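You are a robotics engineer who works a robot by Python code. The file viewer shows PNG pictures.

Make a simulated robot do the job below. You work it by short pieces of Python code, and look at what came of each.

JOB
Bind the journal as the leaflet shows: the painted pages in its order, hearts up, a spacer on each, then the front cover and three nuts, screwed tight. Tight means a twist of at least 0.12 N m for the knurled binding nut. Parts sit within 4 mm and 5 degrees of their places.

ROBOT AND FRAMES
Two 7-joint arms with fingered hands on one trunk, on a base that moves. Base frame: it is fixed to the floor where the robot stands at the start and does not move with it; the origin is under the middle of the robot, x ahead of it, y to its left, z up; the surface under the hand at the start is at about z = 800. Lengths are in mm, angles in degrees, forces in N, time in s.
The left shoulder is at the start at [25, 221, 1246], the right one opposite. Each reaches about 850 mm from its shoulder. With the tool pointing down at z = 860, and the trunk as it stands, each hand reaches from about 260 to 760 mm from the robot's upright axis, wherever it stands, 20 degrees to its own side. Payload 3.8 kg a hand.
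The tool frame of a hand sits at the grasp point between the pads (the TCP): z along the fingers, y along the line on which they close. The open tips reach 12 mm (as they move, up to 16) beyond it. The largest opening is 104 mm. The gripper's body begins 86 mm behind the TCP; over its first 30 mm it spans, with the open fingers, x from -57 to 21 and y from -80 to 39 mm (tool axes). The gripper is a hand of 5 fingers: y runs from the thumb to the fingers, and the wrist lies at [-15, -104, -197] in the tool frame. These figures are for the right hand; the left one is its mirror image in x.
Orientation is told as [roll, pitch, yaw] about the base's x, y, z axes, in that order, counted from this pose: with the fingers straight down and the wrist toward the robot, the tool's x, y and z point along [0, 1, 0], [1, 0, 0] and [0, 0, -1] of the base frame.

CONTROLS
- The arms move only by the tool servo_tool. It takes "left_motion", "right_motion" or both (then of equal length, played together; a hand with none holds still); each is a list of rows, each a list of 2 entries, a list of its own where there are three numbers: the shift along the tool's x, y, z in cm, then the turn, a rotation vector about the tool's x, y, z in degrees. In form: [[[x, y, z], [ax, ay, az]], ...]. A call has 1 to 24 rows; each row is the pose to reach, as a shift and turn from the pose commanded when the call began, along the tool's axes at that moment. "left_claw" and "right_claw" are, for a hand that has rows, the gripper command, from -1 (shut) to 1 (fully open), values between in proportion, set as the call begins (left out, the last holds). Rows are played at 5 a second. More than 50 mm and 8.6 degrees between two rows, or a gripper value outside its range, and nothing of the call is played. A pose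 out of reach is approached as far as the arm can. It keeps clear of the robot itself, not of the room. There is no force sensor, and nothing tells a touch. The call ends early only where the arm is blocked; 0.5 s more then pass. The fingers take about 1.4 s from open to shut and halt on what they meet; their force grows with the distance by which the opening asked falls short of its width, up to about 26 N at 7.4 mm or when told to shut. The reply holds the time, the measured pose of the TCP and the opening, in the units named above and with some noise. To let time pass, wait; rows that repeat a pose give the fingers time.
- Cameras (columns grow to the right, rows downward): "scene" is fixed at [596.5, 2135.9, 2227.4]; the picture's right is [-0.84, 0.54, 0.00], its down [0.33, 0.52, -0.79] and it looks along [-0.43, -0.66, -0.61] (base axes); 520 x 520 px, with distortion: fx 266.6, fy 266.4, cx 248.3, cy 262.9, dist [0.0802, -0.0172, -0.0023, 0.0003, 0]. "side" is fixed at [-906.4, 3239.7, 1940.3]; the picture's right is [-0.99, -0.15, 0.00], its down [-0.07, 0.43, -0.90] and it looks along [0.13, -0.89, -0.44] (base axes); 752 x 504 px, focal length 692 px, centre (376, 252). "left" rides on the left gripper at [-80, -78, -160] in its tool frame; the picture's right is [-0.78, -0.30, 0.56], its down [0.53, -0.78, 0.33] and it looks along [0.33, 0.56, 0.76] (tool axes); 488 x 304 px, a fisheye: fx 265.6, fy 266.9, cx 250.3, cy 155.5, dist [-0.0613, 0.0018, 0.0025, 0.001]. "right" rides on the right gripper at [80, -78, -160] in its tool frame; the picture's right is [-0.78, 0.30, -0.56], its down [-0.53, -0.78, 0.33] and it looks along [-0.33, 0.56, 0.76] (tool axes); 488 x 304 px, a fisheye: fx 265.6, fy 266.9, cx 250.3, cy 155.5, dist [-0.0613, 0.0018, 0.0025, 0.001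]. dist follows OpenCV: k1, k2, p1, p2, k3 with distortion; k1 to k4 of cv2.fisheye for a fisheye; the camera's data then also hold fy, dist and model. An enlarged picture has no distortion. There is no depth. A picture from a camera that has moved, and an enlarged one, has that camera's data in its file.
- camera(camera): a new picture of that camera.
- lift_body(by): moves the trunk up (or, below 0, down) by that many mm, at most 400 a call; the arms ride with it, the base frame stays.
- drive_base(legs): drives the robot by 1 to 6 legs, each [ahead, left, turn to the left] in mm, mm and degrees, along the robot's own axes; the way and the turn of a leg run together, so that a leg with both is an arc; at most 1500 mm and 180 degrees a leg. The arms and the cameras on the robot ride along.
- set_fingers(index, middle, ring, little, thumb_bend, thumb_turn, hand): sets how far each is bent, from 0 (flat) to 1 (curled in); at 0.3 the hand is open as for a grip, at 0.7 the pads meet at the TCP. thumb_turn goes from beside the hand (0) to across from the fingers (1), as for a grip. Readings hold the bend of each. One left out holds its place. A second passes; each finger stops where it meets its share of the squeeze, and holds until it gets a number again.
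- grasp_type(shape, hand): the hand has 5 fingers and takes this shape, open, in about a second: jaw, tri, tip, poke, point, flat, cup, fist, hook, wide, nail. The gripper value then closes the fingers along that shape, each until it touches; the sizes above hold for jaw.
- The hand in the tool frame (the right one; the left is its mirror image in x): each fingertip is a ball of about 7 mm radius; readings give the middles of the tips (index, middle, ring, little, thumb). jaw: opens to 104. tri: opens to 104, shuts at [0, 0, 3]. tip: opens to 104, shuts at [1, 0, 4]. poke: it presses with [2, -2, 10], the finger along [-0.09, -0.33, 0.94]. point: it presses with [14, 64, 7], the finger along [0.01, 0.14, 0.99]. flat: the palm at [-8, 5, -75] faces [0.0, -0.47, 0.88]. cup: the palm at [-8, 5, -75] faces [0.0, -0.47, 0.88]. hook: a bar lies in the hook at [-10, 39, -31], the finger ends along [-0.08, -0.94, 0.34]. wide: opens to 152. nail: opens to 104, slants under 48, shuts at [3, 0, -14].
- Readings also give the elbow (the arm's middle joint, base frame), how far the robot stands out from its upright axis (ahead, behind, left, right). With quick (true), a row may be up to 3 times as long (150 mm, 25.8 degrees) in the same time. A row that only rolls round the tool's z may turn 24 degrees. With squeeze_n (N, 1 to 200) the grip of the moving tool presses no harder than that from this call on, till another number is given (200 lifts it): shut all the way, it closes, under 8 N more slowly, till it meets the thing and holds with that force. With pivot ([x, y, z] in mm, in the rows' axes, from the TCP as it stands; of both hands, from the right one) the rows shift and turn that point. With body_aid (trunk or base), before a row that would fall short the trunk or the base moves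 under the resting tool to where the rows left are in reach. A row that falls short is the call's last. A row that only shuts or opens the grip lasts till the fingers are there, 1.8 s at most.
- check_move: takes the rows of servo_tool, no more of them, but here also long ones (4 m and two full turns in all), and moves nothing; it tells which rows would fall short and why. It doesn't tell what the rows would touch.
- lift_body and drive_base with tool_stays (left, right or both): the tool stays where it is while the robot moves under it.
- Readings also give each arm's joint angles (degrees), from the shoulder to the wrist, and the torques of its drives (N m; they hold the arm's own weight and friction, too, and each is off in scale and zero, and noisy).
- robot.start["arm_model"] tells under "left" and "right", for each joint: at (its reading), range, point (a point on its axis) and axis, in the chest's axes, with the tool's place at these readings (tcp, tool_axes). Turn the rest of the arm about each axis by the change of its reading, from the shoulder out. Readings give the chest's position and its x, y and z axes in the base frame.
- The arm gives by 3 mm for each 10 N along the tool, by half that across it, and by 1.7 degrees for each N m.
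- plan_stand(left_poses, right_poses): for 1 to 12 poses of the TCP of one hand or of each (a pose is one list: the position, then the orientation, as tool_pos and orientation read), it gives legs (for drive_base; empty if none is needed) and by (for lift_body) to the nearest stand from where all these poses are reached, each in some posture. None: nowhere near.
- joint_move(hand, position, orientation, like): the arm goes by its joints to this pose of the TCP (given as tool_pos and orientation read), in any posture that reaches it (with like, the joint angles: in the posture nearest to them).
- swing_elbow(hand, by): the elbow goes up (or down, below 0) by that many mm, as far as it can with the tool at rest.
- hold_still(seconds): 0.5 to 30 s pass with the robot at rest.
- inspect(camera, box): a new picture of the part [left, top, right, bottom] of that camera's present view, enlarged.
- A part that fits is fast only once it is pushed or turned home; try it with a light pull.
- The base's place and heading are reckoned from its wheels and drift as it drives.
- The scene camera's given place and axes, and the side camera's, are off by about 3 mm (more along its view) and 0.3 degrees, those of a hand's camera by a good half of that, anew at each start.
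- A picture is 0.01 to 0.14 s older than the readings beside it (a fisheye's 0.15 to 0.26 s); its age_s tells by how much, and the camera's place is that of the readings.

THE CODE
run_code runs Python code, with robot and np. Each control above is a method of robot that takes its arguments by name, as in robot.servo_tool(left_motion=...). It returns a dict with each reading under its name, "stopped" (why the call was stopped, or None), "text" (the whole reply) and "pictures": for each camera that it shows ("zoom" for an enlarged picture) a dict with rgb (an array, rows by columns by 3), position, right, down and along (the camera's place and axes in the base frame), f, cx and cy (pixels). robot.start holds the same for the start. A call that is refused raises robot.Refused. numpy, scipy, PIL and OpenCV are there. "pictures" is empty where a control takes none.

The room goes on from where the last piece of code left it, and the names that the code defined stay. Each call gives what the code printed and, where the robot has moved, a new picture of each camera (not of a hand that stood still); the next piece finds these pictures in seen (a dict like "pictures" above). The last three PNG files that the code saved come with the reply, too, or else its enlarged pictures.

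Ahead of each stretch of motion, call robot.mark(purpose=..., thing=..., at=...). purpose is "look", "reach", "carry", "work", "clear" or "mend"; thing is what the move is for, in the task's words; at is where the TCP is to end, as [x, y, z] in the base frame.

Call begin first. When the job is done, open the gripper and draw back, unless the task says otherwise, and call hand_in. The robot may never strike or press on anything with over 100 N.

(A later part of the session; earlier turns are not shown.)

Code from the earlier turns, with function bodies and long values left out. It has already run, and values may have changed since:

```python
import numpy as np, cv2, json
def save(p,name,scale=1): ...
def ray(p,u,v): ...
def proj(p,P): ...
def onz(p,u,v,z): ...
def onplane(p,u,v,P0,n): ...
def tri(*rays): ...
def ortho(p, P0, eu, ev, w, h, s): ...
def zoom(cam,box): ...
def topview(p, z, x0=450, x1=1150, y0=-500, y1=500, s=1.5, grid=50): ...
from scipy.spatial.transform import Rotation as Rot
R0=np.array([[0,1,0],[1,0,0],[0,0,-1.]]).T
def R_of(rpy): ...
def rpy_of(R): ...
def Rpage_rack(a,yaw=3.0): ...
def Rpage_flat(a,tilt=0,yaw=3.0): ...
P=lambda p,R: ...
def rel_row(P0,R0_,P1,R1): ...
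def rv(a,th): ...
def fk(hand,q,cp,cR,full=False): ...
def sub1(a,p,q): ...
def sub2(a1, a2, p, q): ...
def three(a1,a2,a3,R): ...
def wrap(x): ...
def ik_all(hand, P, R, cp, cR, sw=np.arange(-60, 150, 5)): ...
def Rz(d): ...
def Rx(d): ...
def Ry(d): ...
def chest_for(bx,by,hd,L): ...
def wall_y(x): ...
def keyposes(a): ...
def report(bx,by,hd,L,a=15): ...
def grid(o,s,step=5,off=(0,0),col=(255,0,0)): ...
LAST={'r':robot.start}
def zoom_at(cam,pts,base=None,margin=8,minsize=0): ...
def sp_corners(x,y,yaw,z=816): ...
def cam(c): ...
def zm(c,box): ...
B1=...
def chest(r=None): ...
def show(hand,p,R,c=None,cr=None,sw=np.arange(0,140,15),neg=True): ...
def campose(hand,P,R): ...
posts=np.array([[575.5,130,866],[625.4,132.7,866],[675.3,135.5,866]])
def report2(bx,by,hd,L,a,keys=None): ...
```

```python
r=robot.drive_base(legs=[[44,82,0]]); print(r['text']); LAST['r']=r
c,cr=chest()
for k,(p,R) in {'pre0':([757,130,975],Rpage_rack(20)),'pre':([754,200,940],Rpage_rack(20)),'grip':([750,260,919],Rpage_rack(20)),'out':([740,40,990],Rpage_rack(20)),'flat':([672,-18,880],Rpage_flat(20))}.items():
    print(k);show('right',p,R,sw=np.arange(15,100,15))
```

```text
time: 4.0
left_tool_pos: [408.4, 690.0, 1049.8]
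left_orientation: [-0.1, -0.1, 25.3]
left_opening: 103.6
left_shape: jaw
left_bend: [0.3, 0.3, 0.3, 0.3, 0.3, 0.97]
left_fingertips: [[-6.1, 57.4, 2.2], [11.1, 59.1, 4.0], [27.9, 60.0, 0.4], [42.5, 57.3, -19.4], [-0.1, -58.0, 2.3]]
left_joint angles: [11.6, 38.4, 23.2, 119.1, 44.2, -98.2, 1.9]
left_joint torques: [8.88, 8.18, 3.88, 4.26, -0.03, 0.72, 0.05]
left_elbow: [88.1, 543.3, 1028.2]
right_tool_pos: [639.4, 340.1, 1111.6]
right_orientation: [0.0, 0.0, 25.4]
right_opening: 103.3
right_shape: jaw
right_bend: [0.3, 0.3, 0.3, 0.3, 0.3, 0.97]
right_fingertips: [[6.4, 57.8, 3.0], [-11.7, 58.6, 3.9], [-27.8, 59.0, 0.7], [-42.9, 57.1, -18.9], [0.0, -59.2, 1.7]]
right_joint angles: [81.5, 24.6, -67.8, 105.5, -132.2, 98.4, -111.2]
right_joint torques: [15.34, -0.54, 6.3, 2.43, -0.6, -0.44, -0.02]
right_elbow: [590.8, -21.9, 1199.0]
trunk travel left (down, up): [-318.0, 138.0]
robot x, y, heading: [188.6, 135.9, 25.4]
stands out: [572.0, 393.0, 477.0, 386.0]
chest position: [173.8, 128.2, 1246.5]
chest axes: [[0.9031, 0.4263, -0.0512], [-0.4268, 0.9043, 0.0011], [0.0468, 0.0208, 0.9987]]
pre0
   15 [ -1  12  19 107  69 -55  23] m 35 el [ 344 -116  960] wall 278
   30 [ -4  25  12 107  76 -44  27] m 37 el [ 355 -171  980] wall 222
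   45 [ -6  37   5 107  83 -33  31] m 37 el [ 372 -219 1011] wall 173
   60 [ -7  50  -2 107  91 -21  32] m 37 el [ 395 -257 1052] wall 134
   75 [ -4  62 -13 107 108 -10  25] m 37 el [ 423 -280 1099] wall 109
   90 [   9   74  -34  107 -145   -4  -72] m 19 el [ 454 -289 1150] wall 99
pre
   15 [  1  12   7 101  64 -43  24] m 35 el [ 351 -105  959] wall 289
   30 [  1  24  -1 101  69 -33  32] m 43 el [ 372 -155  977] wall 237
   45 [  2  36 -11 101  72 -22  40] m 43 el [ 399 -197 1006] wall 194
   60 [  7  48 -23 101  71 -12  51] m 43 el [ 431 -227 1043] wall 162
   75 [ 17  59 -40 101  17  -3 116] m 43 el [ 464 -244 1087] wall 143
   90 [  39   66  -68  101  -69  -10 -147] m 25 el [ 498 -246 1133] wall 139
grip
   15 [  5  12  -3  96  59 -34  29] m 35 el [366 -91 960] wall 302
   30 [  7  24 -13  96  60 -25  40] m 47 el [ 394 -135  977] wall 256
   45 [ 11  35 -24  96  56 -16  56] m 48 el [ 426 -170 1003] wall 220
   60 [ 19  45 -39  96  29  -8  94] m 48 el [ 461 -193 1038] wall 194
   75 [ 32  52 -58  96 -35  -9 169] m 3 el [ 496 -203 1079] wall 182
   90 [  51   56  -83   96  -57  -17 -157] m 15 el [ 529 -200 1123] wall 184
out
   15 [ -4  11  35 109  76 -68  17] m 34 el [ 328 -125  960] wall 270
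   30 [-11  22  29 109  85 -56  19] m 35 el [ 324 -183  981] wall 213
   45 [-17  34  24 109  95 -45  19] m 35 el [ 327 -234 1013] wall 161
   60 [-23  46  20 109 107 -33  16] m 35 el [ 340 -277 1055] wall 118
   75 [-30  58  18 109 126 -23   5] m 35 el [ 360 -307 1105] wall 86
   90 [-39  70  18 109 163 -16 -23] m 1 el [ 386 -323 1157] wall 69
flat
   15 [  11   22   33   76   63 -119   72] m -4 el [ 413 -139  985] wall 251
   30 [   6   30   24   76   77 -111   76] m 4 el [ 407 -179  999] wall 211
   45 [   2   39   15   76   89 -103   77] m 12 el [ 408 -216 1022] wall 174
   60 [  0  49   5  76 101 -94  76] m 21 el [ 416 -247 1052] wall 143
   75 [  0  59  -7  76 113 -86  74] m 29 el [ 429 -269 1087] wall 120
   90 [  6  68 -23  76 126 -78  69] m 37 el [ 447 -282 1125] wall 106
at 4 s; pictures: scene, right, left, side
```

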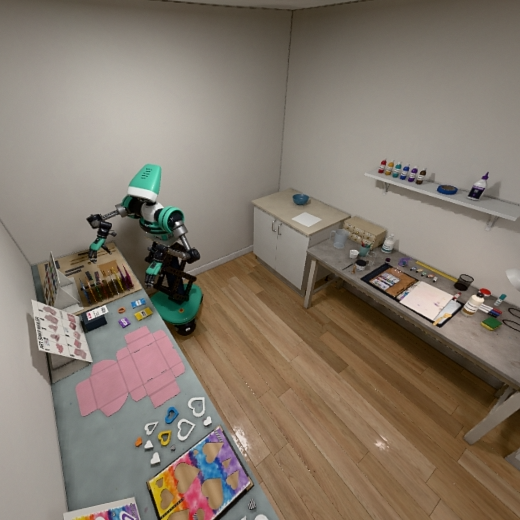

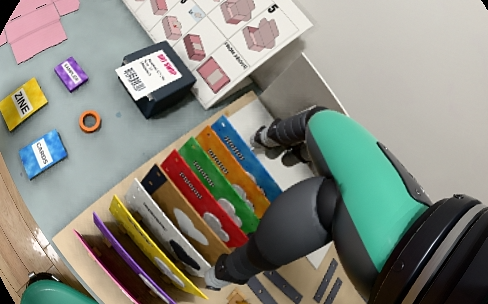

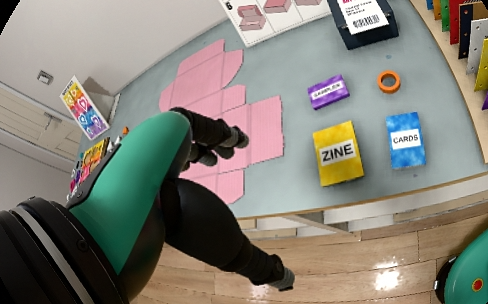

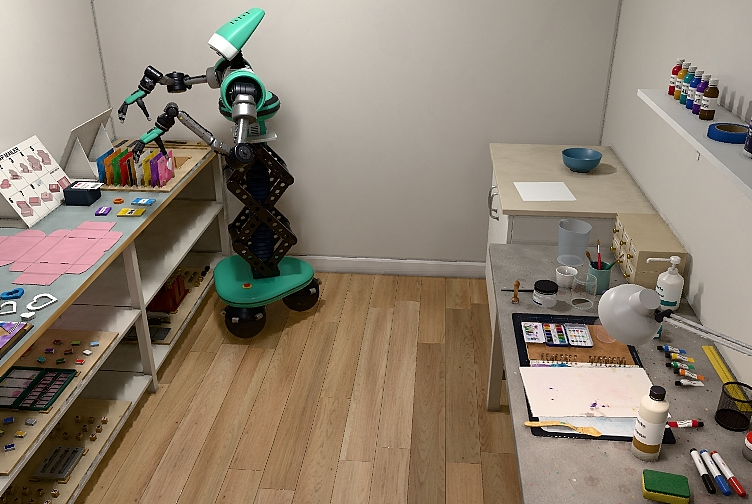

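```python
B2=[zm('right',[100,150,200,250]),zm('right',[165,110,275,220]),zm('right',[60,205,160,304]),zm('right',[225,245,330,304]),zm('right',[150,200,260,304])]
def hand_pts(hand,open_=True):
    s=1 if hand=='right' else -1
    yy=(74,-68) if open_ else (30,-30)
    return np.array([[24*s,yy[0],12],[-58*s,yy[0],0],[0,yy[1],12],[80*s+20*s,-78,-160],[-58*s,39,-90],[21*s,39,-90]],float)
def simjoint(hand,q0,q1,n=11):
    c,cr=chest()
    for t in np.linspace(0,1,n):
        q=np.array(q0)*(1-t)+np.array(q1)*t; P,R,pts,_=fk(hand,q,c,cr,True); H=hand_pts(hand)@R.T+P
        print(round(t,1),P.round(),'lowest',H[H[:,2].argmin()].round(),'maxx',H[:,0].max().round(),'el',pts[3].round(),'w',pts[5].round())
q0=LAST['r']['right_joint angles']
simjoint('right',q0,[-5,31,8,107,80,-38,29])
for P_,rpy in [([600,320,1080],[-15,-15,0]),([620,320,1080],[-15,-15,-20])]:
    R=R_of(rpy); d=campose('left',P_,R); print(P_,rpy,d['position'],proj(d,posts).round().tolist()); show('left',P_,R,sw=[20,40,60,80])
```

```text
0.0 [ 639.  342. 1109.] lowest [ 695.  395. 1097.] maxx 730.0 el [ 593.  -25. 1200.] w [ 551.  283. 1307.]
0.1 [ 548.  386. 1103.] lowest [ 623.  370. 1048.] maxx 642.0 el [ 586.  -34. 1164.] w [ 572.  269. 1293.]
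0.2 [ 486.  409. 1160.] lowest [ 512.  405. 1070.] maxx 601.0 el [ 574.  -45. 1129.] w [ 595.  250. 1274.]
0.3 [ 488.  409. 1246.] lowest [ 515.  346. 1155.] maxx 671.0 el [ 558.  -58. 1097.] w [ 618.  227. 1250.]
0.4 [ 556.  385. 1313.] lowest [ 578.  371. 1216.] maxx 716.0 el [ 538.  -74. 1068.] w [ 639.  199. 1221.]
0.5 [ 661.  343. 1326.] lowest [ 719.  264. 1146.] maxx 719.0 el [ 514.  -92. 1043.] w [ 657.  166. 1189.]
0.6 [ 762.  293. 1277.] lowest [ 687.  236. 1095.] maxx 813.0 el [ 488. -111. 1022.] w [ 671.  129. 1155.]
0.7 [ 823.  244. 1186.] lowest [ 651.  202. 1085.] maxx 845.0 el [ 459. -131. 1007.] w [ 678.   87. 1120.]
0.8 [ 835.  202. 1089.] lowest [ 815.  193. 1023.] maxx 903.0 el [ 428. -153.  997.] w [ 679.   41. 1086.]
0.9 [ 804.  169. 1014.] lowest [750. 172. 972.] maxx 894.0 el [ 397. -174.  993.] w [ 674.   -8. 1056.]
1.0 [753. 139. 980.] lowest [828. 125. 926.] maxx 828.0 el [ 365. -196.  994.] w [ 662.  -60. 1031.]
[600, 320, 1080] [-15, -15, 0] [ 479.3   284.14 1229.09] [[435.0, 231.0], [418.0, 207.0], [401.0, 185.0]]
   20 [ 29  11 -25 125  28 -87  21] m 19 el [231 449 996] wall 849
   40 [ 38  27 -36 125  37 -78  36] m 19 el [ 223  526 1041] wall 927
   60 [ 54  41 -52 125  44 -67  49] m 19 el [ 219  584 1110] wall 986
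   80 [ 78  49 -76 125  48 -54  62] m 19 el [ 218  615 1195] wall 1017
[620, 320, 1080] [-15, -15, -20] [ 494.31  327.58 1229.09] [[422.0, 206.0], [398.0, 191.0], [374.0, 176.0]]
   20 [ 35  11 -21 112  49 -85   1] m 30 el [ 257  461 1015] wall 860
   40 [ 44  26 -34 112  60 -72  10] m 32 el [ 242  531 1057] wall 931
   60 [ 58  39 -51 112  69 -58  18] m 32 el [ 232  584 1121] wall 984
   80 [ 79  47 -76 112  78 -43  23] m 32 el [ 228  612 1198] wall 1013
at 4 s; pictures: 091_zoom.png, 092_zoom.png, 093_zoom.png
```

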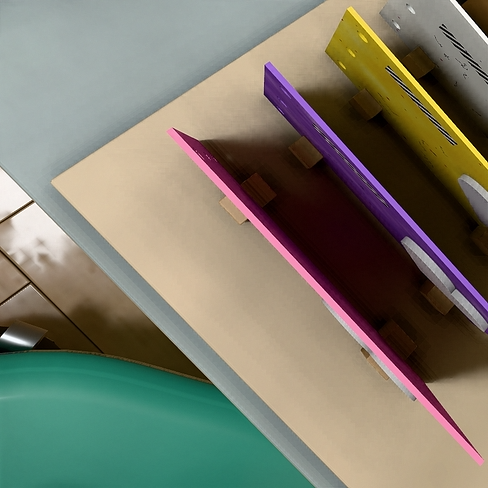

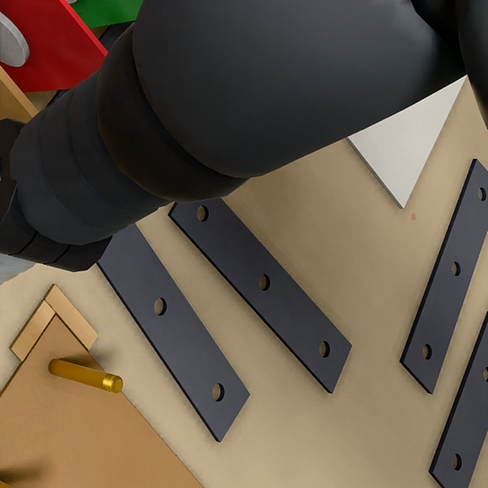

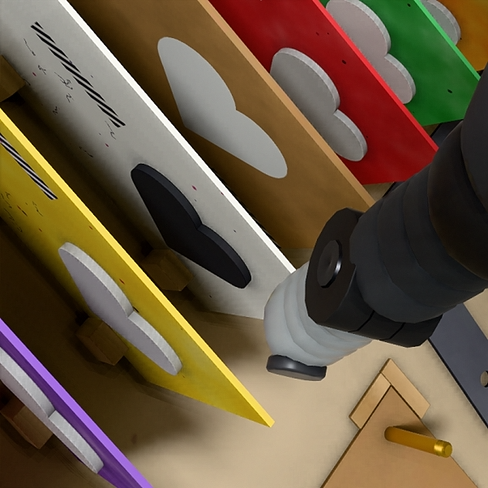

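```python
for p in ([690,130,1000],[660,140,1010]):
  for sw in (45,60):
    so=[x for x in ik_all('right',p,Rpage_rack(20),*chest(),sw=[sw]) if x[1][5]<0]
    print(p,sw,so[0][1].round()); simjoint('right',q0,so[0][1])
```

```text
[690, 130, 1000] 45 [-20.  34.  12. 123.  73. -33.  41.]
0.0 [ 639.  342. 1109.] lowest [ 695.  395. 1097.] maxx 730.0 el [ 593.  -25. 1200.] w [ 551.  283. 1307.]
0.1 [ 542.  382. 1098.] lowest [ 616.  366. 1042.] maxx 636.0 el [ 584.  -37. 1157.] w [ 567.  265. 1287.]
0.2 [ 473.  400. 1149.] lowest [ 497.  394. 1058.] maxx 592.0 el [ 569.  -51. 1117.] w [ 584.  243. 1264.]
0.3 [ 467.  395. 1229.] lowest [ 492.  329. 1140.] maxx 652.0 el [ 548.  -69. 1081.] w [ 601.  216. 1237.]
0.4 [ 523.  370. 1292.] lowest [ 543.  352. 1195.] maxx 686.0 el [ 521.  -90. 1050.] w [ 615.  185. 1206.]
0.5 [ 614.  329. 1307.] lowest [ 675.  252. 1128.] maxx 675.0 el [ 491. -112. 1026.] w [ 626.  149. 1174.]
0.6 [ 702.  281. 1267.] lowest [ 634.  219. 1085.] maxx 757.0 el [ 458. -136. 1008.] w [ 631.  110. 1142.]
0.7 [ 757.  234. 1191.] lowest [ 591.  181. 1084.] maxx 782.0 el [ 423. -162.  998.] w [ 630.   67. 1112.]
0.8 [ 768.  192. 1106.] lowest [ 750.  187. 1039.] maxx 836.0 el [ 387. -187.  996.] w [ 623.   23. 1086.]
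0.9 [ 741.  158. 1037.] lowest [687. 163. 994.] maxx 831.0 el [ 351. -213. 1001.] w [ 611.  -22. 1066.]
1.0 [ 690.  130. 1000.] lowest [765. 114. 945.] maxx 765.0 el [ 317. -237. 1014.] w [ 596.  -66. 1053.]
[690, 130, 1000] 60 [-23.  48.   9. 123.  75. -21.  48.]
0.0 [ 639.  342. 1109.] lowest [ 695.  395. 1097.] maxx 730.0 el [ 593.  -25. 1200.] w [ 551.  283. 1307.]
0.1 [ 550.  371. 1088.] lowest [ 623.  351. 1032.] maxx 642.0 el [ 584.  -44. 1156.] w [ 573.  261. 1281.]
0.2 [ 487.  384. 1125.] lowest [ 508.  369. 1035.] maxx 607.0 el [ 568.  -65. 1117.] w [ 594.  234. 1252.]
0.3 [ 478.  380. 1191.] lowest [ 436.  373. 1107.] maxx 664.0 el [ 547.  -90. 1083.] w [ 612.  203. 1219.]
0.4 [ 524.  359. 1245.] lowest [ 544.  328. 1151.] maxx 690.0 el [ 520. -117. 1056.] w [ 625.  168. 1186.]
0.5 [ 602.  323. 1260.] lowest [ 671.  230. 1092.] maxx 671.0 el [ 491. -145. 1036.] w [ 632.  129. 1152.]
0.6 [ 679.  279. 1231.] lowest [ 623.  192. 1055.] maxx 738.0 el [ 459. -173. 1025.] w [ 633.   89. 1122.]
0.7 [ 731.  233. 1170.] lowest [ 576.  154. 1062.] maxx 760.0 el [ 428. -202. 1022.] w [ 629.   48. 1095.]
0.8 [ 746.  191. 1099.] lowest [ 732.  184. 1032.] maxx 815.0 el [ 397. -230. 1028.] w [ 621.    7. 1075.]
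0.9 [ 730.  156. 1038.] lowest [677. 159. 994.] maxx 821.0 el [ 369. -255. 1040.] w [ 609.  -31. 1061.]
1.0 [ 690.  130. 1000.] lowest [765. 114. 945.] maxx 765.0 el [ 345. -279. 1059.] w [ 596.  -66. 1053.]
[660, 140, 1010] 45 [-25.  34.  13. 130.  67. -32.  47.]
0.0 [ 639.  342. 1109.] lowest [ 695.  395. 1097.] maxx 730.0 el [ 593.  -25. 1200.] w [ 551.  283. 1307.]
0.1 [ 539.  382. 1096.] lowest [ 613.  366. 1040.] maxx 632.0 el [ 583.  -37. 1155.] w [ 563.  265. 1285.]
0.2 [ 467.  399. 1145.] lowest [ 490.  392. 1054.] maxx 585.0 el [ 567.  -52. 1113.] w [ 577.  242. 1261.]
0.3 [ 455.  393. 1223.] lowest [ 481.  326. 1135.] maxx 641.0 el [ 544.  -70. 1076.] w [ 590.  215. 1233.]
0.4 [ 504.  368. 1286.] lowest [ 524.  349. 1189.] maxx 669.0 el [ 515.  -91. 1044.] w [ 601.  184. 1204.]
0.5 [ 588.  329. 1303.] lowest [ 654.  253. 1125.] maxx 654.0 el [ 483. -115. 1019.] w [ 608.  148. 1173.]
0.6 [ 670.  284. 1268.] lowest [ 608.  220. 1085.] maxx 727.0 el [ 447. -140. 1002.] w [ 610.  110. 1142.]
0.7 [ 723.  240. 1198.] lowest [ 562.  181. 1088.] maxx 750.0 el [ 409. -166.  994.] w [ 606.   69. 1114.]
0.8 [ 735.  200. 1118.] lowest [ 719.  196. 1051.] maxx 803.0 el [ 371. -192.  994.] w [ 597.   26. 1091.]
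0.9 [ 710.  167. 1051.] lowest [ 657.  173. 1007.] maxx 801.0 el [ 333. -218. 1002.] w [ 583.  -16. 1074.]
1.0 [ 660.  140. 1010.] lowest [735. 124. 955.] maxx 735.0 el [ 298. -243. 1019.] w [ 566.  -56. 1063.]
[660, 140, 1010] 60 [-28.  48.  10. 130.  63. -20.  59.]
0.0 [ 639.  342. 1109.] lowest [ 695.  395. 1097.] maxx 730.0 el [ 593.  -25. 1200.] w [ 551.  283. 1307.]
0.1 [ 549.  372. 1087.] lowest [ 622.  350. 1031.] maxx 641.0 el [ 583.  -44. 1154.] w [ 570.  260. 1280.]
0.2 [ 485.  385. 1121.] lowest [ 507.  368. 1031.] maxx 603.0 el [ 566.  -66. 1113.] w [ 587.  233. 1250.]
0.3 [ 472.  380. 1182.] lowest [ 430.  372. 1099.] maxx 656.0 el [ 543.  -91. 1078.] w [ 602.  201. 1217.]
0.4 [ 510.  359. 1234.] lowest [ 530.  324. 1142.] maxx 676.0 el [ 514. -119. 1050.] w [ 611.  166. 1184.]
0.5 [ 578.  325. 1250.] lowest [ 651.  227. 1087.] maxx 651.0 el [ 483. -148. 1031.] w [ 615.  128. 1152.]
0.6 [ 647.  283. 1227.] lowest [ 597.  189. 1053.] maxx 707.0 el [ 449. -178. 1021.] w [ 614.   88. 1123.]
0.7 [ 694.  240. 1174.] lowest [ 547.  151. 1064.] maxx 725.0 el [ 415. -207. 1020.] w [ 606.   49. 1098.]
0.8 [ 710.  200. 1111.] lowest [ 697.  194. 1043.] maxx 779.0 el [ 383. -236. 1027.] w [ 595.   10. 1080.]
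0.9 [ 696.  166. 1052.] lowest [ 644.  169. 1007.] maxx 788.0 el [ 354. -262. 1042.] w [ 581.  -25. 1069.]
1.0 [ 660.  140. 1010.] lowest [735. 124. 955.] maxx 735.0 el [ 330. -285. 1064.] w [ 566.  -56. 1063.]
at 4 s; pictures: none, as the robot has not moved
```

```python
CMD={}
def brief(r,hands=('right',)):
    s=f"t={r['time']} stopped={r['stopped']}"
    for h in hands:
        s+=f"\n {h}: pos {r[h+'_tool_pos']} rpy {r[h+'_orientation']} open {r[h+'_opening']} q {r[h+'_joint angles']} el {r[h+'_elbow']} wall {r[h+'_elbow'][1]-wall_y(r[h+'_elbow'][0]):.0f}"
        if h in CMD:
            e=Rot.from_matrix(R_of(r[h+'_orientation'])@CMD[h][1].T).as_rotvec(degrees=True)
            s+=f"\n   err {np.array(r[h+'_tool_pos'])-CMD[h][0]} rot {e} tq {r[h+'_joint torques']}"
    s+=f"\n chest {r['chest position']}"
    print(s)
def jmove(hand,p,R,sw=None,like=None):
    if like is None and sw is not None:
        like=[x for x in ik_all(hand,p,R,*chest(),sw=[sw]) if x[1][5]<0 and x[1][1]<100][0][1]
    kw={} if like is None else {'like':[float(x) for x in like]}
    r=robot.joint_move(hand=hand,position=[float(x) for x in p],orientation=[float(x) for x in rpy_of(R)],**kw)
    CMD[hand]=(np.array(p,float),R.copy()); LAST['r']=r; brief(r,(hand,)); return r
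robot.mark(purpose='reach',thing='green page',at=[751,262,920])
r=jmove('right',[700,130,1000],Rpage_rack(20),sw=55)
print(r['text'])
```

```text
t=9.5 stopped=None
 right: pos [699.9, 128.9, 999.9] rpy [70.0, 0.0, 2.9] open 103.9 q [-20.4, 43.6, 9.3, 121.3, 76.2, -25.5, 43.9] el [340.5, -264.7, 1043.1] wall 130
   err [-0.1 -1.1 -0.1] rot [-0.  -0.  -0.1] tq [6.19, 6.42, 4.19, 7.32, 0.32, 0.81, -0.1]
 chest [174.5, 128.1, 1247.9]
time: 9.5
left_tool_pos: [408.2, 689.4, 1050.9]
left_orientation: [-0.1, -0.1, 25.3]
left_opening: 103.6
left_shape: jaw
left_bend: [0.3, 0.3, 0.3, 0.3, 0.3, 0.97]
left_fingertips: [[-6.1, 57.4, 2.2], [11.1, 59.1, 4.0], [27.9, 60.0, 0.4], [42.5, 57.3, -19.4], [-0.1, -58.0, 2.3]]
left_joint angles: [11.6, 38.4, 23.2, 119.1, 44.1, -98.2, 1.9]
left_joint torques: [8.77, 7.88, 4.07, 4.09, 0.09, 0.7, 0.02]
left_elbow: [90.6, 545.6, 1031.0]
right_tool_pos: [699.9, 128.9, 999.9]
right_orientation: [70.0, 0.0, 2.9]
right_opening: 103.9
right_shape: jaw
right_bend: [0.3, 0.3, 0.3, 0.3, 0.3, 0.97]
right_fingertips: [[6.4, 57.8, 3.0], [-11.7, 58.6, 3.9], [-28.0, 59.8, 0.1], [-42.9, 57.1, -18.9], [0.0, -59.2, 1.7]]
right_joint angles: [-20.4, 43.6, 9.3, 121.3, 76.2, -25.5, 43.9]
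right_joint torques: [6.19, 6.42, 4.19, 7.32, 0.32, 0.81, -0.1]
right_elbow: [340.5, -264.7, 1043.1]
trunk travel left (down, up): [-318.0, 138.0]
robot x, y, heading: [188.6, 135.8, 25.4]
stands out: [527.0, 393.0, 478.0, 501.0]
chest position: [174.5, 128.1, 1247.9]
chest axes: [[0.9031, 0.4263, -0.0515], [-0.4269, 0.9043, 0.0], [0.0466, 0.022, 0.9987]]
at 10 s; pictures: scene, right, side
```

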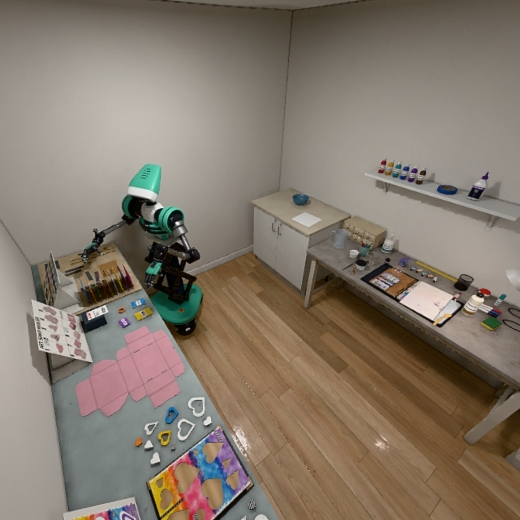

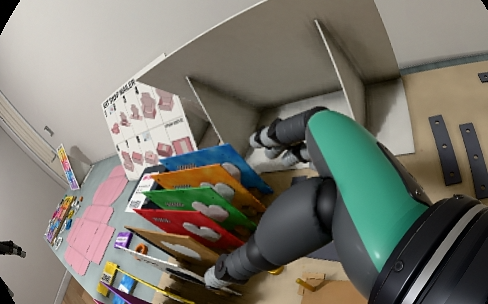

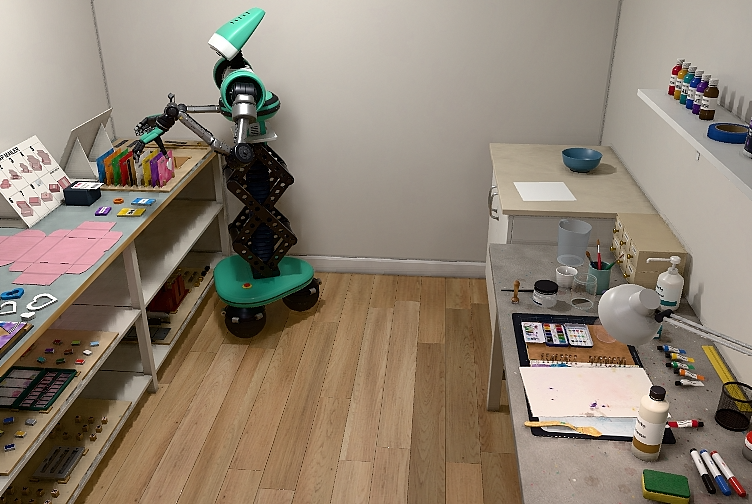

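```python
B3=[zm('right',[130,140,280,260]),zm('right',[410,100,488,200]),zm('right',[280,255,360,304]),zm('right',[120,200,220,304])]
from scipy.spatial.transform import Slerp
from scipy.interpolate import PchipInterpolator
def path(start,wps,v=40.,w=7.5,n=None,smooth=True,ease=True):
    """poses through waypoints [(P,R),...]; v mm and w degrees a row at most"""
    pts=[start]+[(np.array(p,float),R) for p,R in wps]
    cost=[max(np.linalg.norm(pts[i+1][0]-pts[i][0])/v,Rot.from_matrix(pts[i][1].T@pts[i+1][1]).magnitude()*57.3/w,1e-3) for i in range(len(pts)-1)]
    T=np.r_[0,np.cumsum(cost)]
    Pp=np.array([p for p,R in pts])
    f=PchipInterpolator(T,Pp) if smooth and len(pts)>2 else (lambda t:np.array([np.interp(t,T,Pp[:,k]) for k in range(3)]).T)
    sl=Slerp(T,Rot.from_matrix([R for p,R in pts]))
    def build(N):
        if ease and N>=4:
            d=np.ones(N); d[0]=0.55; d[-1]=0.4; d[-2]=0.8
        else: d=np.ones(N)
        t=np.minimum(np.cumsum(d)/d.sum()*T[-1],T[-1]); return list(zip(f(t),sl(t).as_matrix()))
    N=n or max(1,int(np.ceil(T[-1]+(1.25 if ease and T[-1]>2.5 else 0)-1e-6)))
    while True:
        ps=build(N); al=[start]+ps
        if all(np.linalg.norm(al[i+1][0]-al[i][0])<49 and Rot.from_matrix(al[i][1].T@al[i+1][1]).magnitude()*57.3<8.5 for i in range(len(ps))): return ps
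        N+=1
def rows_of(hand,ps): return [rel_row(CMD[hand][0],CMD[hand][1],p,R) for p,R in ps]
def check(hand,ps):
    st_=max(1,int(np.ceil(len(ps)/24))); q=ps[::-1][::st_][::-1]
    t=robot.check_move(**{hand+'_motion':rows_of(hand,q)})['text'].split('\n')[0]; print('check',len(ps),t); return 'fall short' not in t
def play(right=None,left=None,rc=None,lc=None,sq=None,quiet=False):
    n=len(right or left); r=None
    k=int(np.ceil(n/24)); m=int(np.ceil(n/k))
    for i in range(0,n,m):
        kw={}
        if right:
            kw['right_motion']=rows_of('right',right[i:i+m])
            if rc is not None and i==0: kw['right_claw']=float(rc)
        if left:
            kw['left_motion']=rows_of('left',left[i:i+m])
            if lc is not None and i==0: kw['left_claw']=float(lc)
        if sq is not None and i==0: kw['squeeze_n']=float(sq)
        r=robot.servo_tool(**kw); LAST['r']=r
        if right: CMD['right']=(right[i:i+m][-1][0].copy(),right[i:i+m][-1][1].copy())
        if left: CMD['left']=(left[i:i+m][-1][0].copy(),left[i:i+m][-1][1].copy())
        if r['stopped'] or 'short' in r['text']:
            print('!!!',r['text']); raise RuntimeError('stopped')
    if not quiet: brief(r,[h for h,x in (('right',right),('left',left)) if x])
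    return r
def claw(mm): return -1+2*mm/104.
CMD['left']=(np.array([408.3,689.0,1050.6]),R_of([-0.1,-0.1,25.3]))
VIEW=(np.array([620,320,1080.]),R_of([-15,-15,-20]))
pl=path(CMD['left'],[VIEW]); pr=path(CMD['right'],[([754,200,941],Rpage_rack(20))],n=len(pl))
ok=check('left',pl)&check('right',pr)
if ok: r=play(right=pr,left=pl,rc=claw(16),lc=claw(12)); print(r['right_fingertips'],r['right_bend'])
```

```text
check 12 every row is in reach
check 12 every row is in reach
t=12.4 stopped=None
 right: pos [754.4, 200.2, 939.9] rpy [69.9, -0.1, 3.1] open 16.0 q [1.5, 35.4, -9.6, 101.8, 71.6, -23.4, 38.9] el [395.7, -193.1, 1002.6] wall 198
   err [ 0.4  0.2 -1.1] rot [-0.09 -0.11  0.1 ] tq [8.86, 4.91, 3.38, 7.14, 0.29, 0.92, -0.08]
 left: pos [621.4, 320.9, 1079.9] rpy [-15.0, -15.0, -19.9] open 11.6 q [36.4, 13.2, -23.2, 111.9, 51.0, -83.3, 2.8] el [255.2, 472.2, 1021.1] wall 871
   err [ 1.4  0.9 -0.1] rot [-0.  -0.   0.1] tq [13.14, -1.06, 3.04, 4.4, 0.4, 0.83, -0.03]
 chest [174.7, 128.1, 1247.4]
[[6.1, 14.8, 4.0], [-10.5, 15.1, 4.2], [-26.3, 14.9, 0.1], [-41.7, 16.9, -12.3], [1.4, -16.9, 3.1]] [0.64, 0.64, 0.64, 0.64, 0.64, 1.0]
at 12 s; pictures: scene, right, left, side, 097_zoom.png, 098_zoom.png, 099_zoom.png
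```

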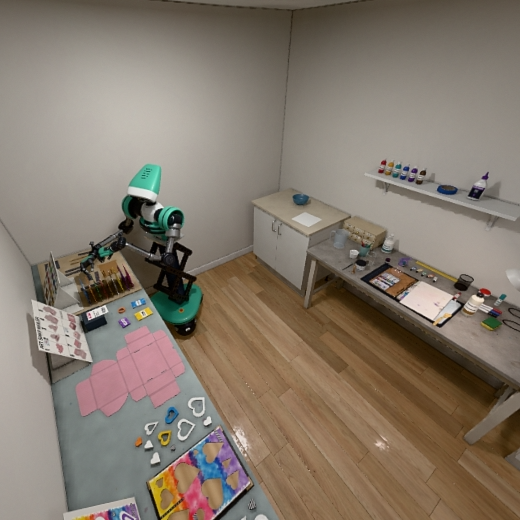

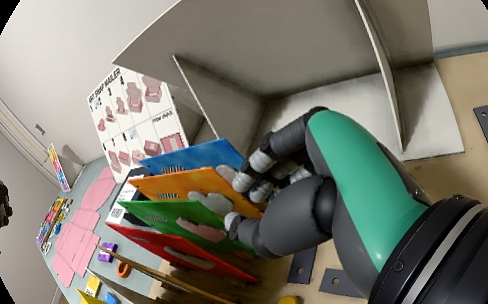

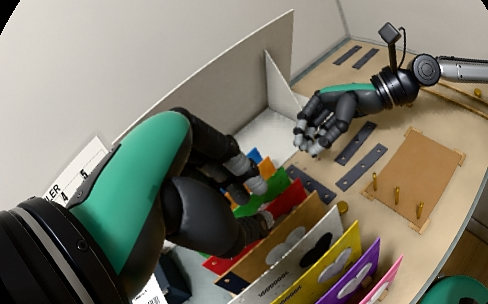

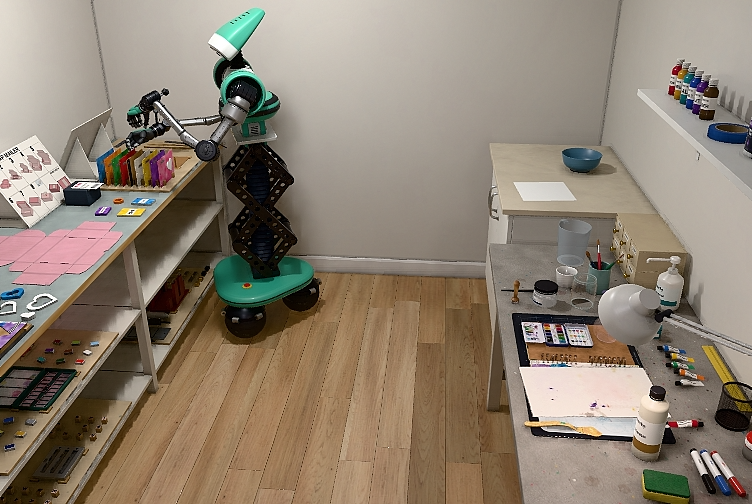

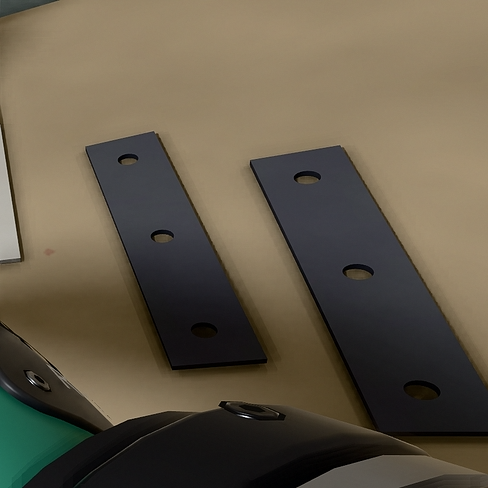

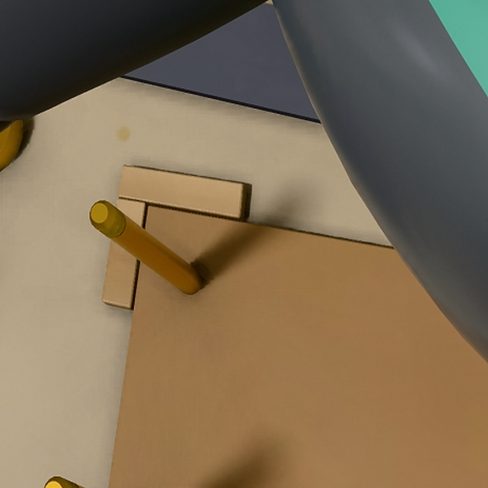

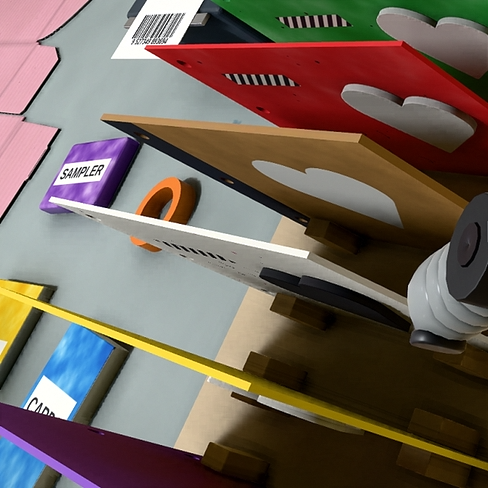

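```python
B4=[zm('left',[360,160,440,235]),zm('left',[320,112,410,200]),zm('left',[272,150,362,230]),zm('left',[385,115,480,235]),zm('left',[322,30,392,85]),zm('left',[410,60,488,130]),
    zm('left',[280,190,410,304]),zm('left',[235,130,335,230]),zm('right',[100,130,280,290]),zm('right',[270,235,370,304])]
h1=zm('left',[280,70,400,170]); h2=zm('scene',[50,225,130,305]); h3=zm('side',[110,105,190,165])
save(np.vstack([np.hstack([z['rgb'] for z in B4[i*3:i*3+3]]) for i in range(3)]),'a.png')
save(h1,'b.png',2); save(h2,'c.png',2)
```

```text
at 12 s; pictures: a.png, b.png, c.png
```

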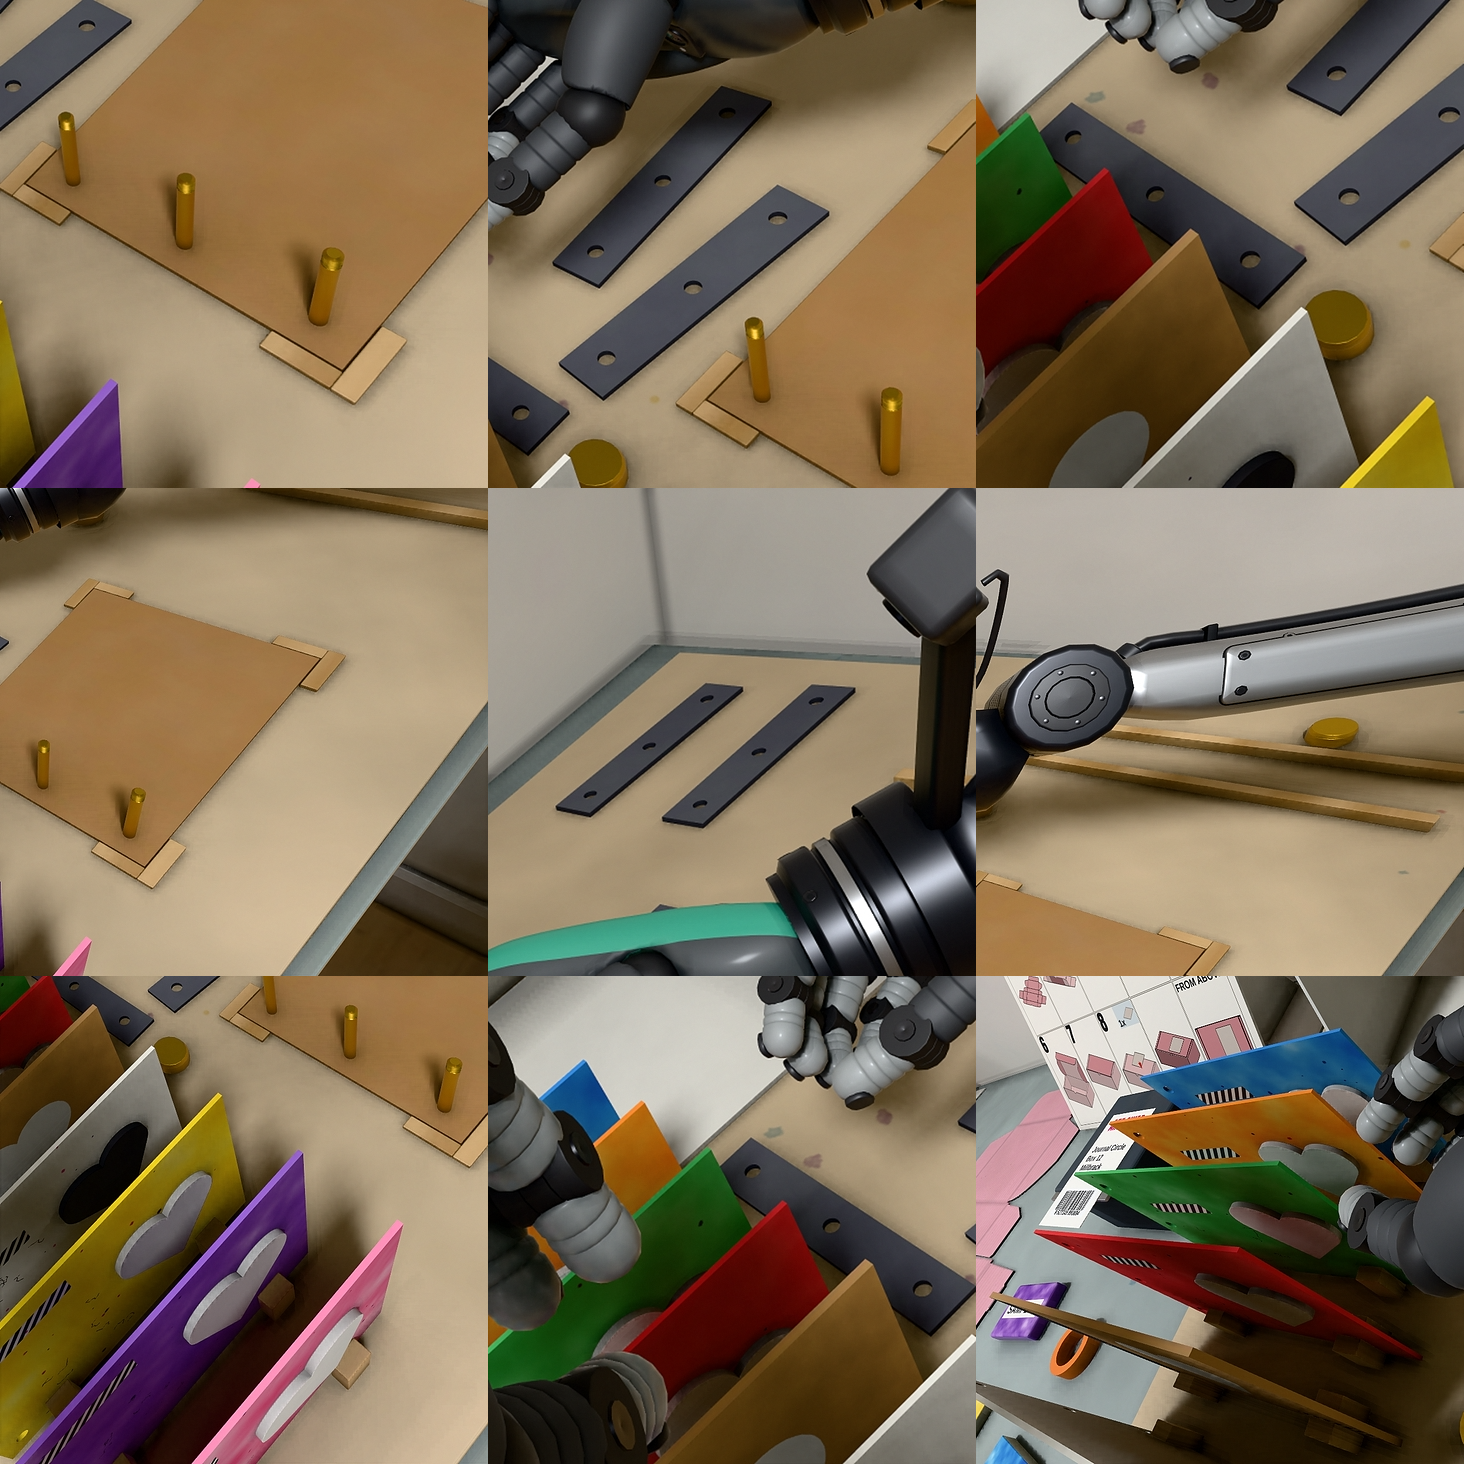

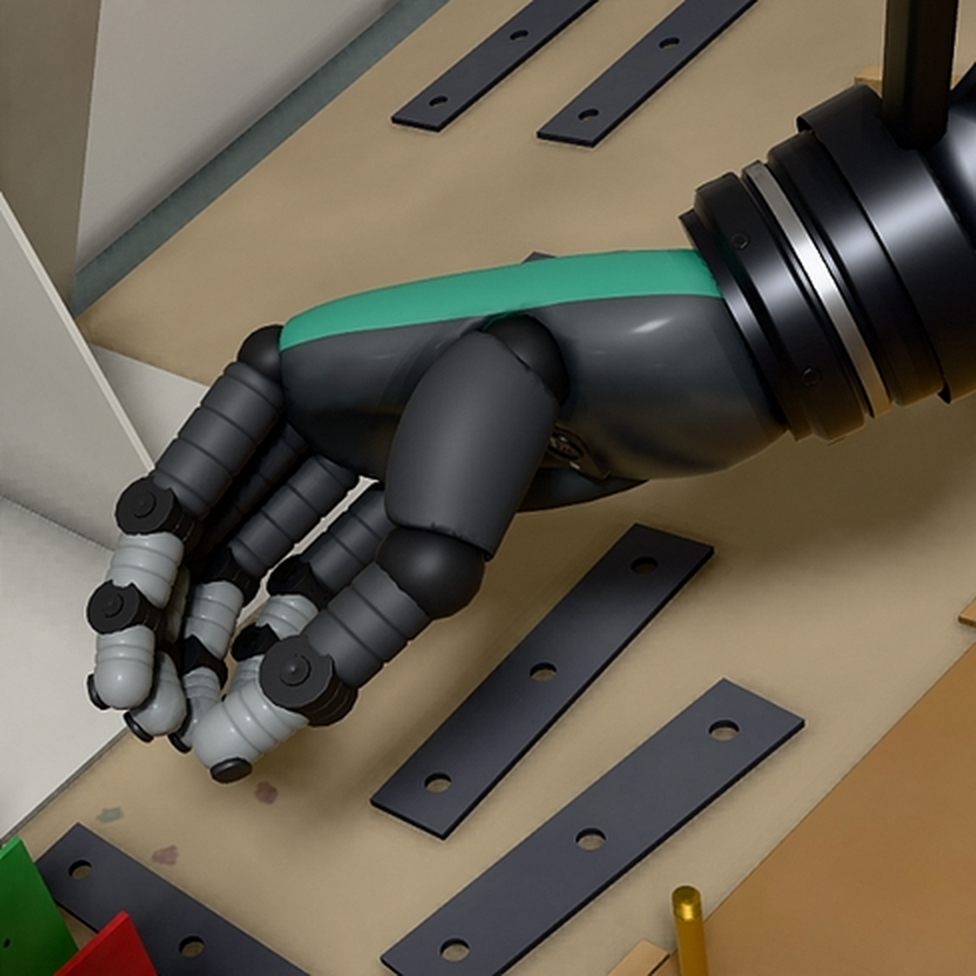

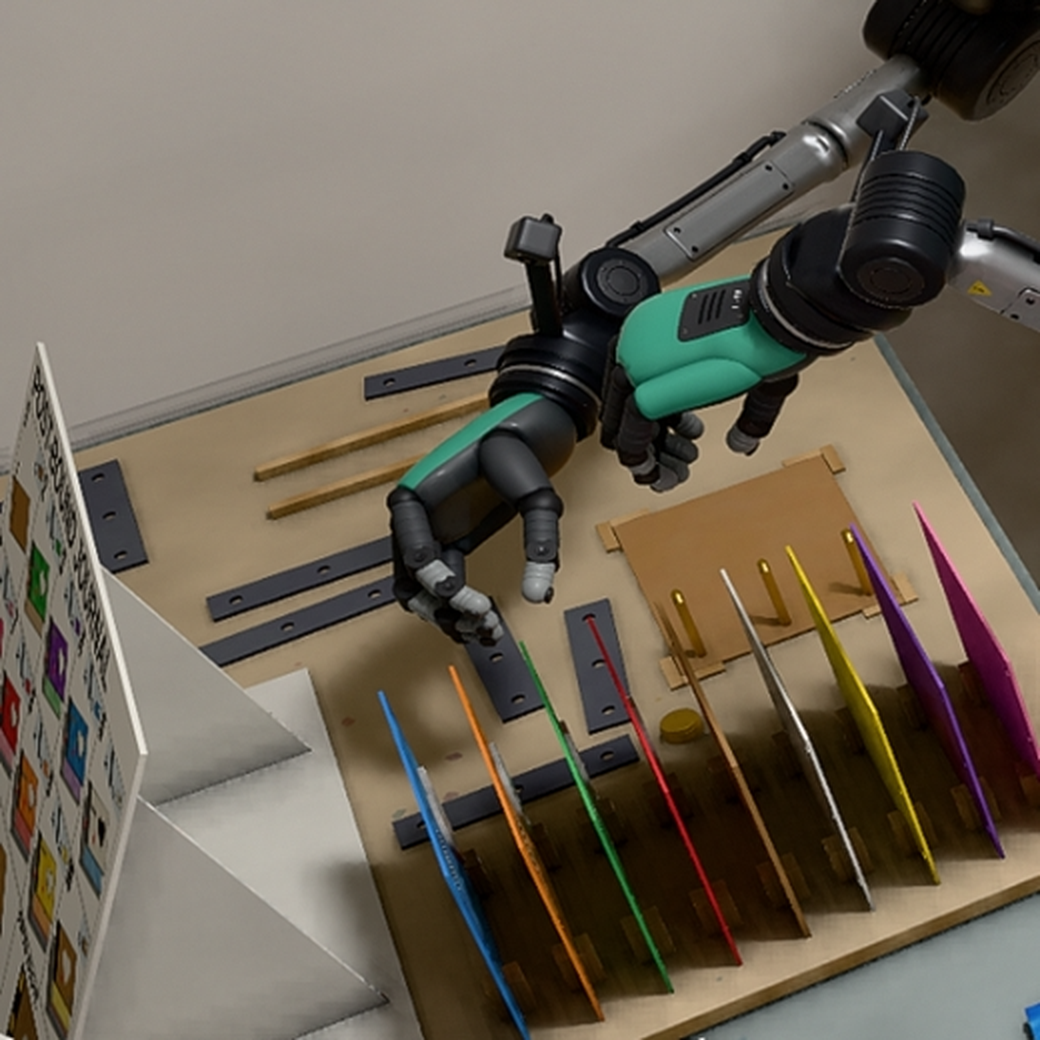

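```python
from scipy.optimize import least_squares
from scipy.ndimage import map_coordinates, gaussian_filter1d
def rvec(v): 
    v=np.radians(np.array(v,float)); n=np.linalg.norm(v); return np.eye(3) if n<1e-12 else rv(v/n,n)
def camM(p): return Rot.from_matrix(np.stack([p['right'],p['down'],p['along']],1)).as_matrix()
def corr(p,he=None,shot=None,base=None):
    if '_M' not in p: p['_M']=camM(p)
    M=p['_M']; C=np.array(p['position'],float)
    if he is not None: C=C+M@he[:3]; M=M@rvec(he[3:6])
    if shot is not None: C=C+shot[:3]; M=rvec(shot[3:6])@M
    if base is not None: Rb=rv(np.array([0,0,1.]),np.radians(base[2])); C=Rb@C+[base[0],base[1],0]; M=Rb@M
    d={k:p[k] for k in p if k!='_M'}; d.update(position=C,right=M[:,0],down=M[:,1],along=M[:,2]); d['_M']=M; return d
def plate_edges(x0,x1,y0,y1,T,holes,hr,cl,step=3.,nh=28,sides=(0,1,2,3),mode='sil'):
    X=[];O=[];Tn=[];G=[]
    for k,(a,b,n) in enumerate([((x0,y0),(x1,y0),(0,-1)),((x0,y1),(x1,y1),(0,1)),((x0,y0),(x0,y1),(-1,0)),((x1,y0),(x1,y1),(1,0))]):
        if k not in sides: continue
        a=np.array(a,float);b=np.array(b,float);L=np.linalg.norm(b-a);t=(b-a)/L
        for s in np.arange(3.5,L-3.4,step):
            p=a+t*s; vis=(cl[:2]-p)@np.array(n)>0
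            z=-T if (vis==(cl[2]>0)) else 0
            X.append([*p,z]);O.append([*n,0]);Tn.append([*t,0]);G.append(k)
    for j,h in enumerate(holes):
        for th in np.arange(nh)*2*np.pi/nh:
            d=np.array([np.cos(th),np.sin(th)]);p=np.array(h)+hr*d
            z=-T if ((cl[:2]-p)@(-d)>0)==(cl[2]>0) else 0
            z2=-T-z; q=p+(cl[:2]-p)*(z2-z)/(cl[2]-z)
            if np.linalg.norm(q-h)>hr-0.55: continue
            X.append([*p,z]);O.append([*(-d),0]);Tn.append([-d[1],d[0],0]);G.append(4+j)
    return np.array(X),np.array(O,float),np.array(Tn),np.array(G)
def post_edges(cl,h,ztop,zbot,r=3.,fil=1.):
    X=[];O=[];Tn=[]
    c=np.array([*h,ztop-fil]); v=cl-c; v/=np.linalg.norm(v); hz=v.copy();hz[2]=0;hz/=np.linalg.norm(hz); s=np.array([-hz[1],hz[0],0])
    for z in np.arange(ztop-3,zbot+2,-1.5):
        for sg in(-1,1): X.append(np.array([*h,z])+sg*r*s);O.append(sg*s);Tn.append([0,0,1.])
    for th in np.radians(np.arange(-75,76,7.5)):
        d=-hz*np.cos(th)+s*np.sin(th); t=np.array([-d[1],d[0],0]); n=np.cross(t,v); n/=np.linalg.norm(n)
        if n@d<0:n=-n
        X.append(c+(r-fil)*d+fil*n);O.append(n);Tn.append(t)
    return np.array(X),np.array(O),np.array(Tn)
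def measure(p,X,O,Tn,rng,chan,thr=4.):
    q=proj(p,X); t=proj(p,X+0.3*Tn)-q; t/=np.linalg.norm(t,axis=1)[:,None]+1e-12
    n=np.stack([-t[:,1],t[:,0]],1); n*=np.sign(np.sum(n*(proj(p,X+0.3*O)-q),1))[:,None]
    s=np.arange(-rng-2,rng+2.01,0.25); H,W=p['rgb'].shape[:2]
    im=p['rgb'].astype(np.float32); prof=0
    for o in(-1,0,1):
        pp=q[:,None,:]+n[:,None,:]*s[None,:,None]+o*t[:,None,:]-0.5
        prof=prof+np.stack([map_coordinates(im[...,k],[pp[...,1],pp[...,0]],order=1,mode='nearest') for k in range(3)],-1)/3
    g=gaussian_filter1d(prof,2.6,axis=1,order=1)*4
    g=np.linalg.norm(g,axis=-1)/1.7 if chan is None else g@np.array(chan,float)
    g=g[:,8:-8];s=s[8:-8]; i=np.argmax(g*np.exp(-0.25*(s/rng)**2),1); ii=np.clip(i,1,len(s)-2); k=np.arange(len(q))
    a,b,c_=g[k,ii-1],g[k,ii],g[k,ii+1]; d=s[ii]+0.25*np.clip(0.5*(a-c_)/np.minimum(a-2*b+c_,-1e-6),-1,1)
    ok=(b>thr)&(i==ii)&(q[:,0]>4)&(q[:,0]<W-4)&(q[:,1]>4)&(q[:,1]<H-4)&((X-p['position'])@p['along']>10)
    return q+n*d[:,None],n,ok
LUM=(0.45,0.4,0.15); BLU=(0,0,1.)
HOLES=[(-50,0),(0,0),(50,0)]
def draw(p,X,col=(255,0,255),s=2,im=None):
    if im is None: im=cv2.resize(p['rgb'],None,fx=s,fy=s,interpolation=cv2.INTER_CUBIC)
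    for u,v in proj(p,X):
        if abs(u)<2000 and abs(v)<2000: cv2.circle(im,(int(u*s),int(v*s)),1,col,-1)
    return im
# object frame: x along the holes, y toward the spine, z up
SPP={'S1':[789,205,3],'S2':[729,110,87],'S3':[780,70,96],'S4':[888,-30,6],'S5':[862,-80,3],'S6':[745,-275,-6],'S7':[968,-215,93],'S8':[1038,-205,92]}
BOOK=[625.3,132.6,3.2]
def objX(pose,z,X): return X@Rz(pose[2]).T+[pose[0],pose[1],z]
def overlay(p,s=1):
    im=None
    for k,ps in SPP.items():
        cl=Rz(ps[2]).T@(p['position']-[ps[0],ps[1],ZB+3]); X=plate_edges(-64,64,-13,13,3,HOLES,3.75,cl)[0]; im=draw(p,objX(ps,ZB+3,X),s=s,im=im)
    cl=Rz(BOOK[2]).T@(p['position']-[BOOK[0],BOOK[1],0])
    for h in HOLES: im=draw(p,objX(BOOK,0,post_edges(cl,h,ZT,ZB+3)[0]),(0,255,255),s=s,im=im)
    return im
ZB=813;ZT=866
ims=[B4[0],B4[1],B4[2],B4[4],B4[9],B3[1],B3[2],B2[3],B2[4]]
save(np.vstack([np.hstack([overlay(z) for z in ims[i*3:i*3+3]]) for i in range(3)]),'a.png')
```

```text
at 12 s; pictures: a.png
```

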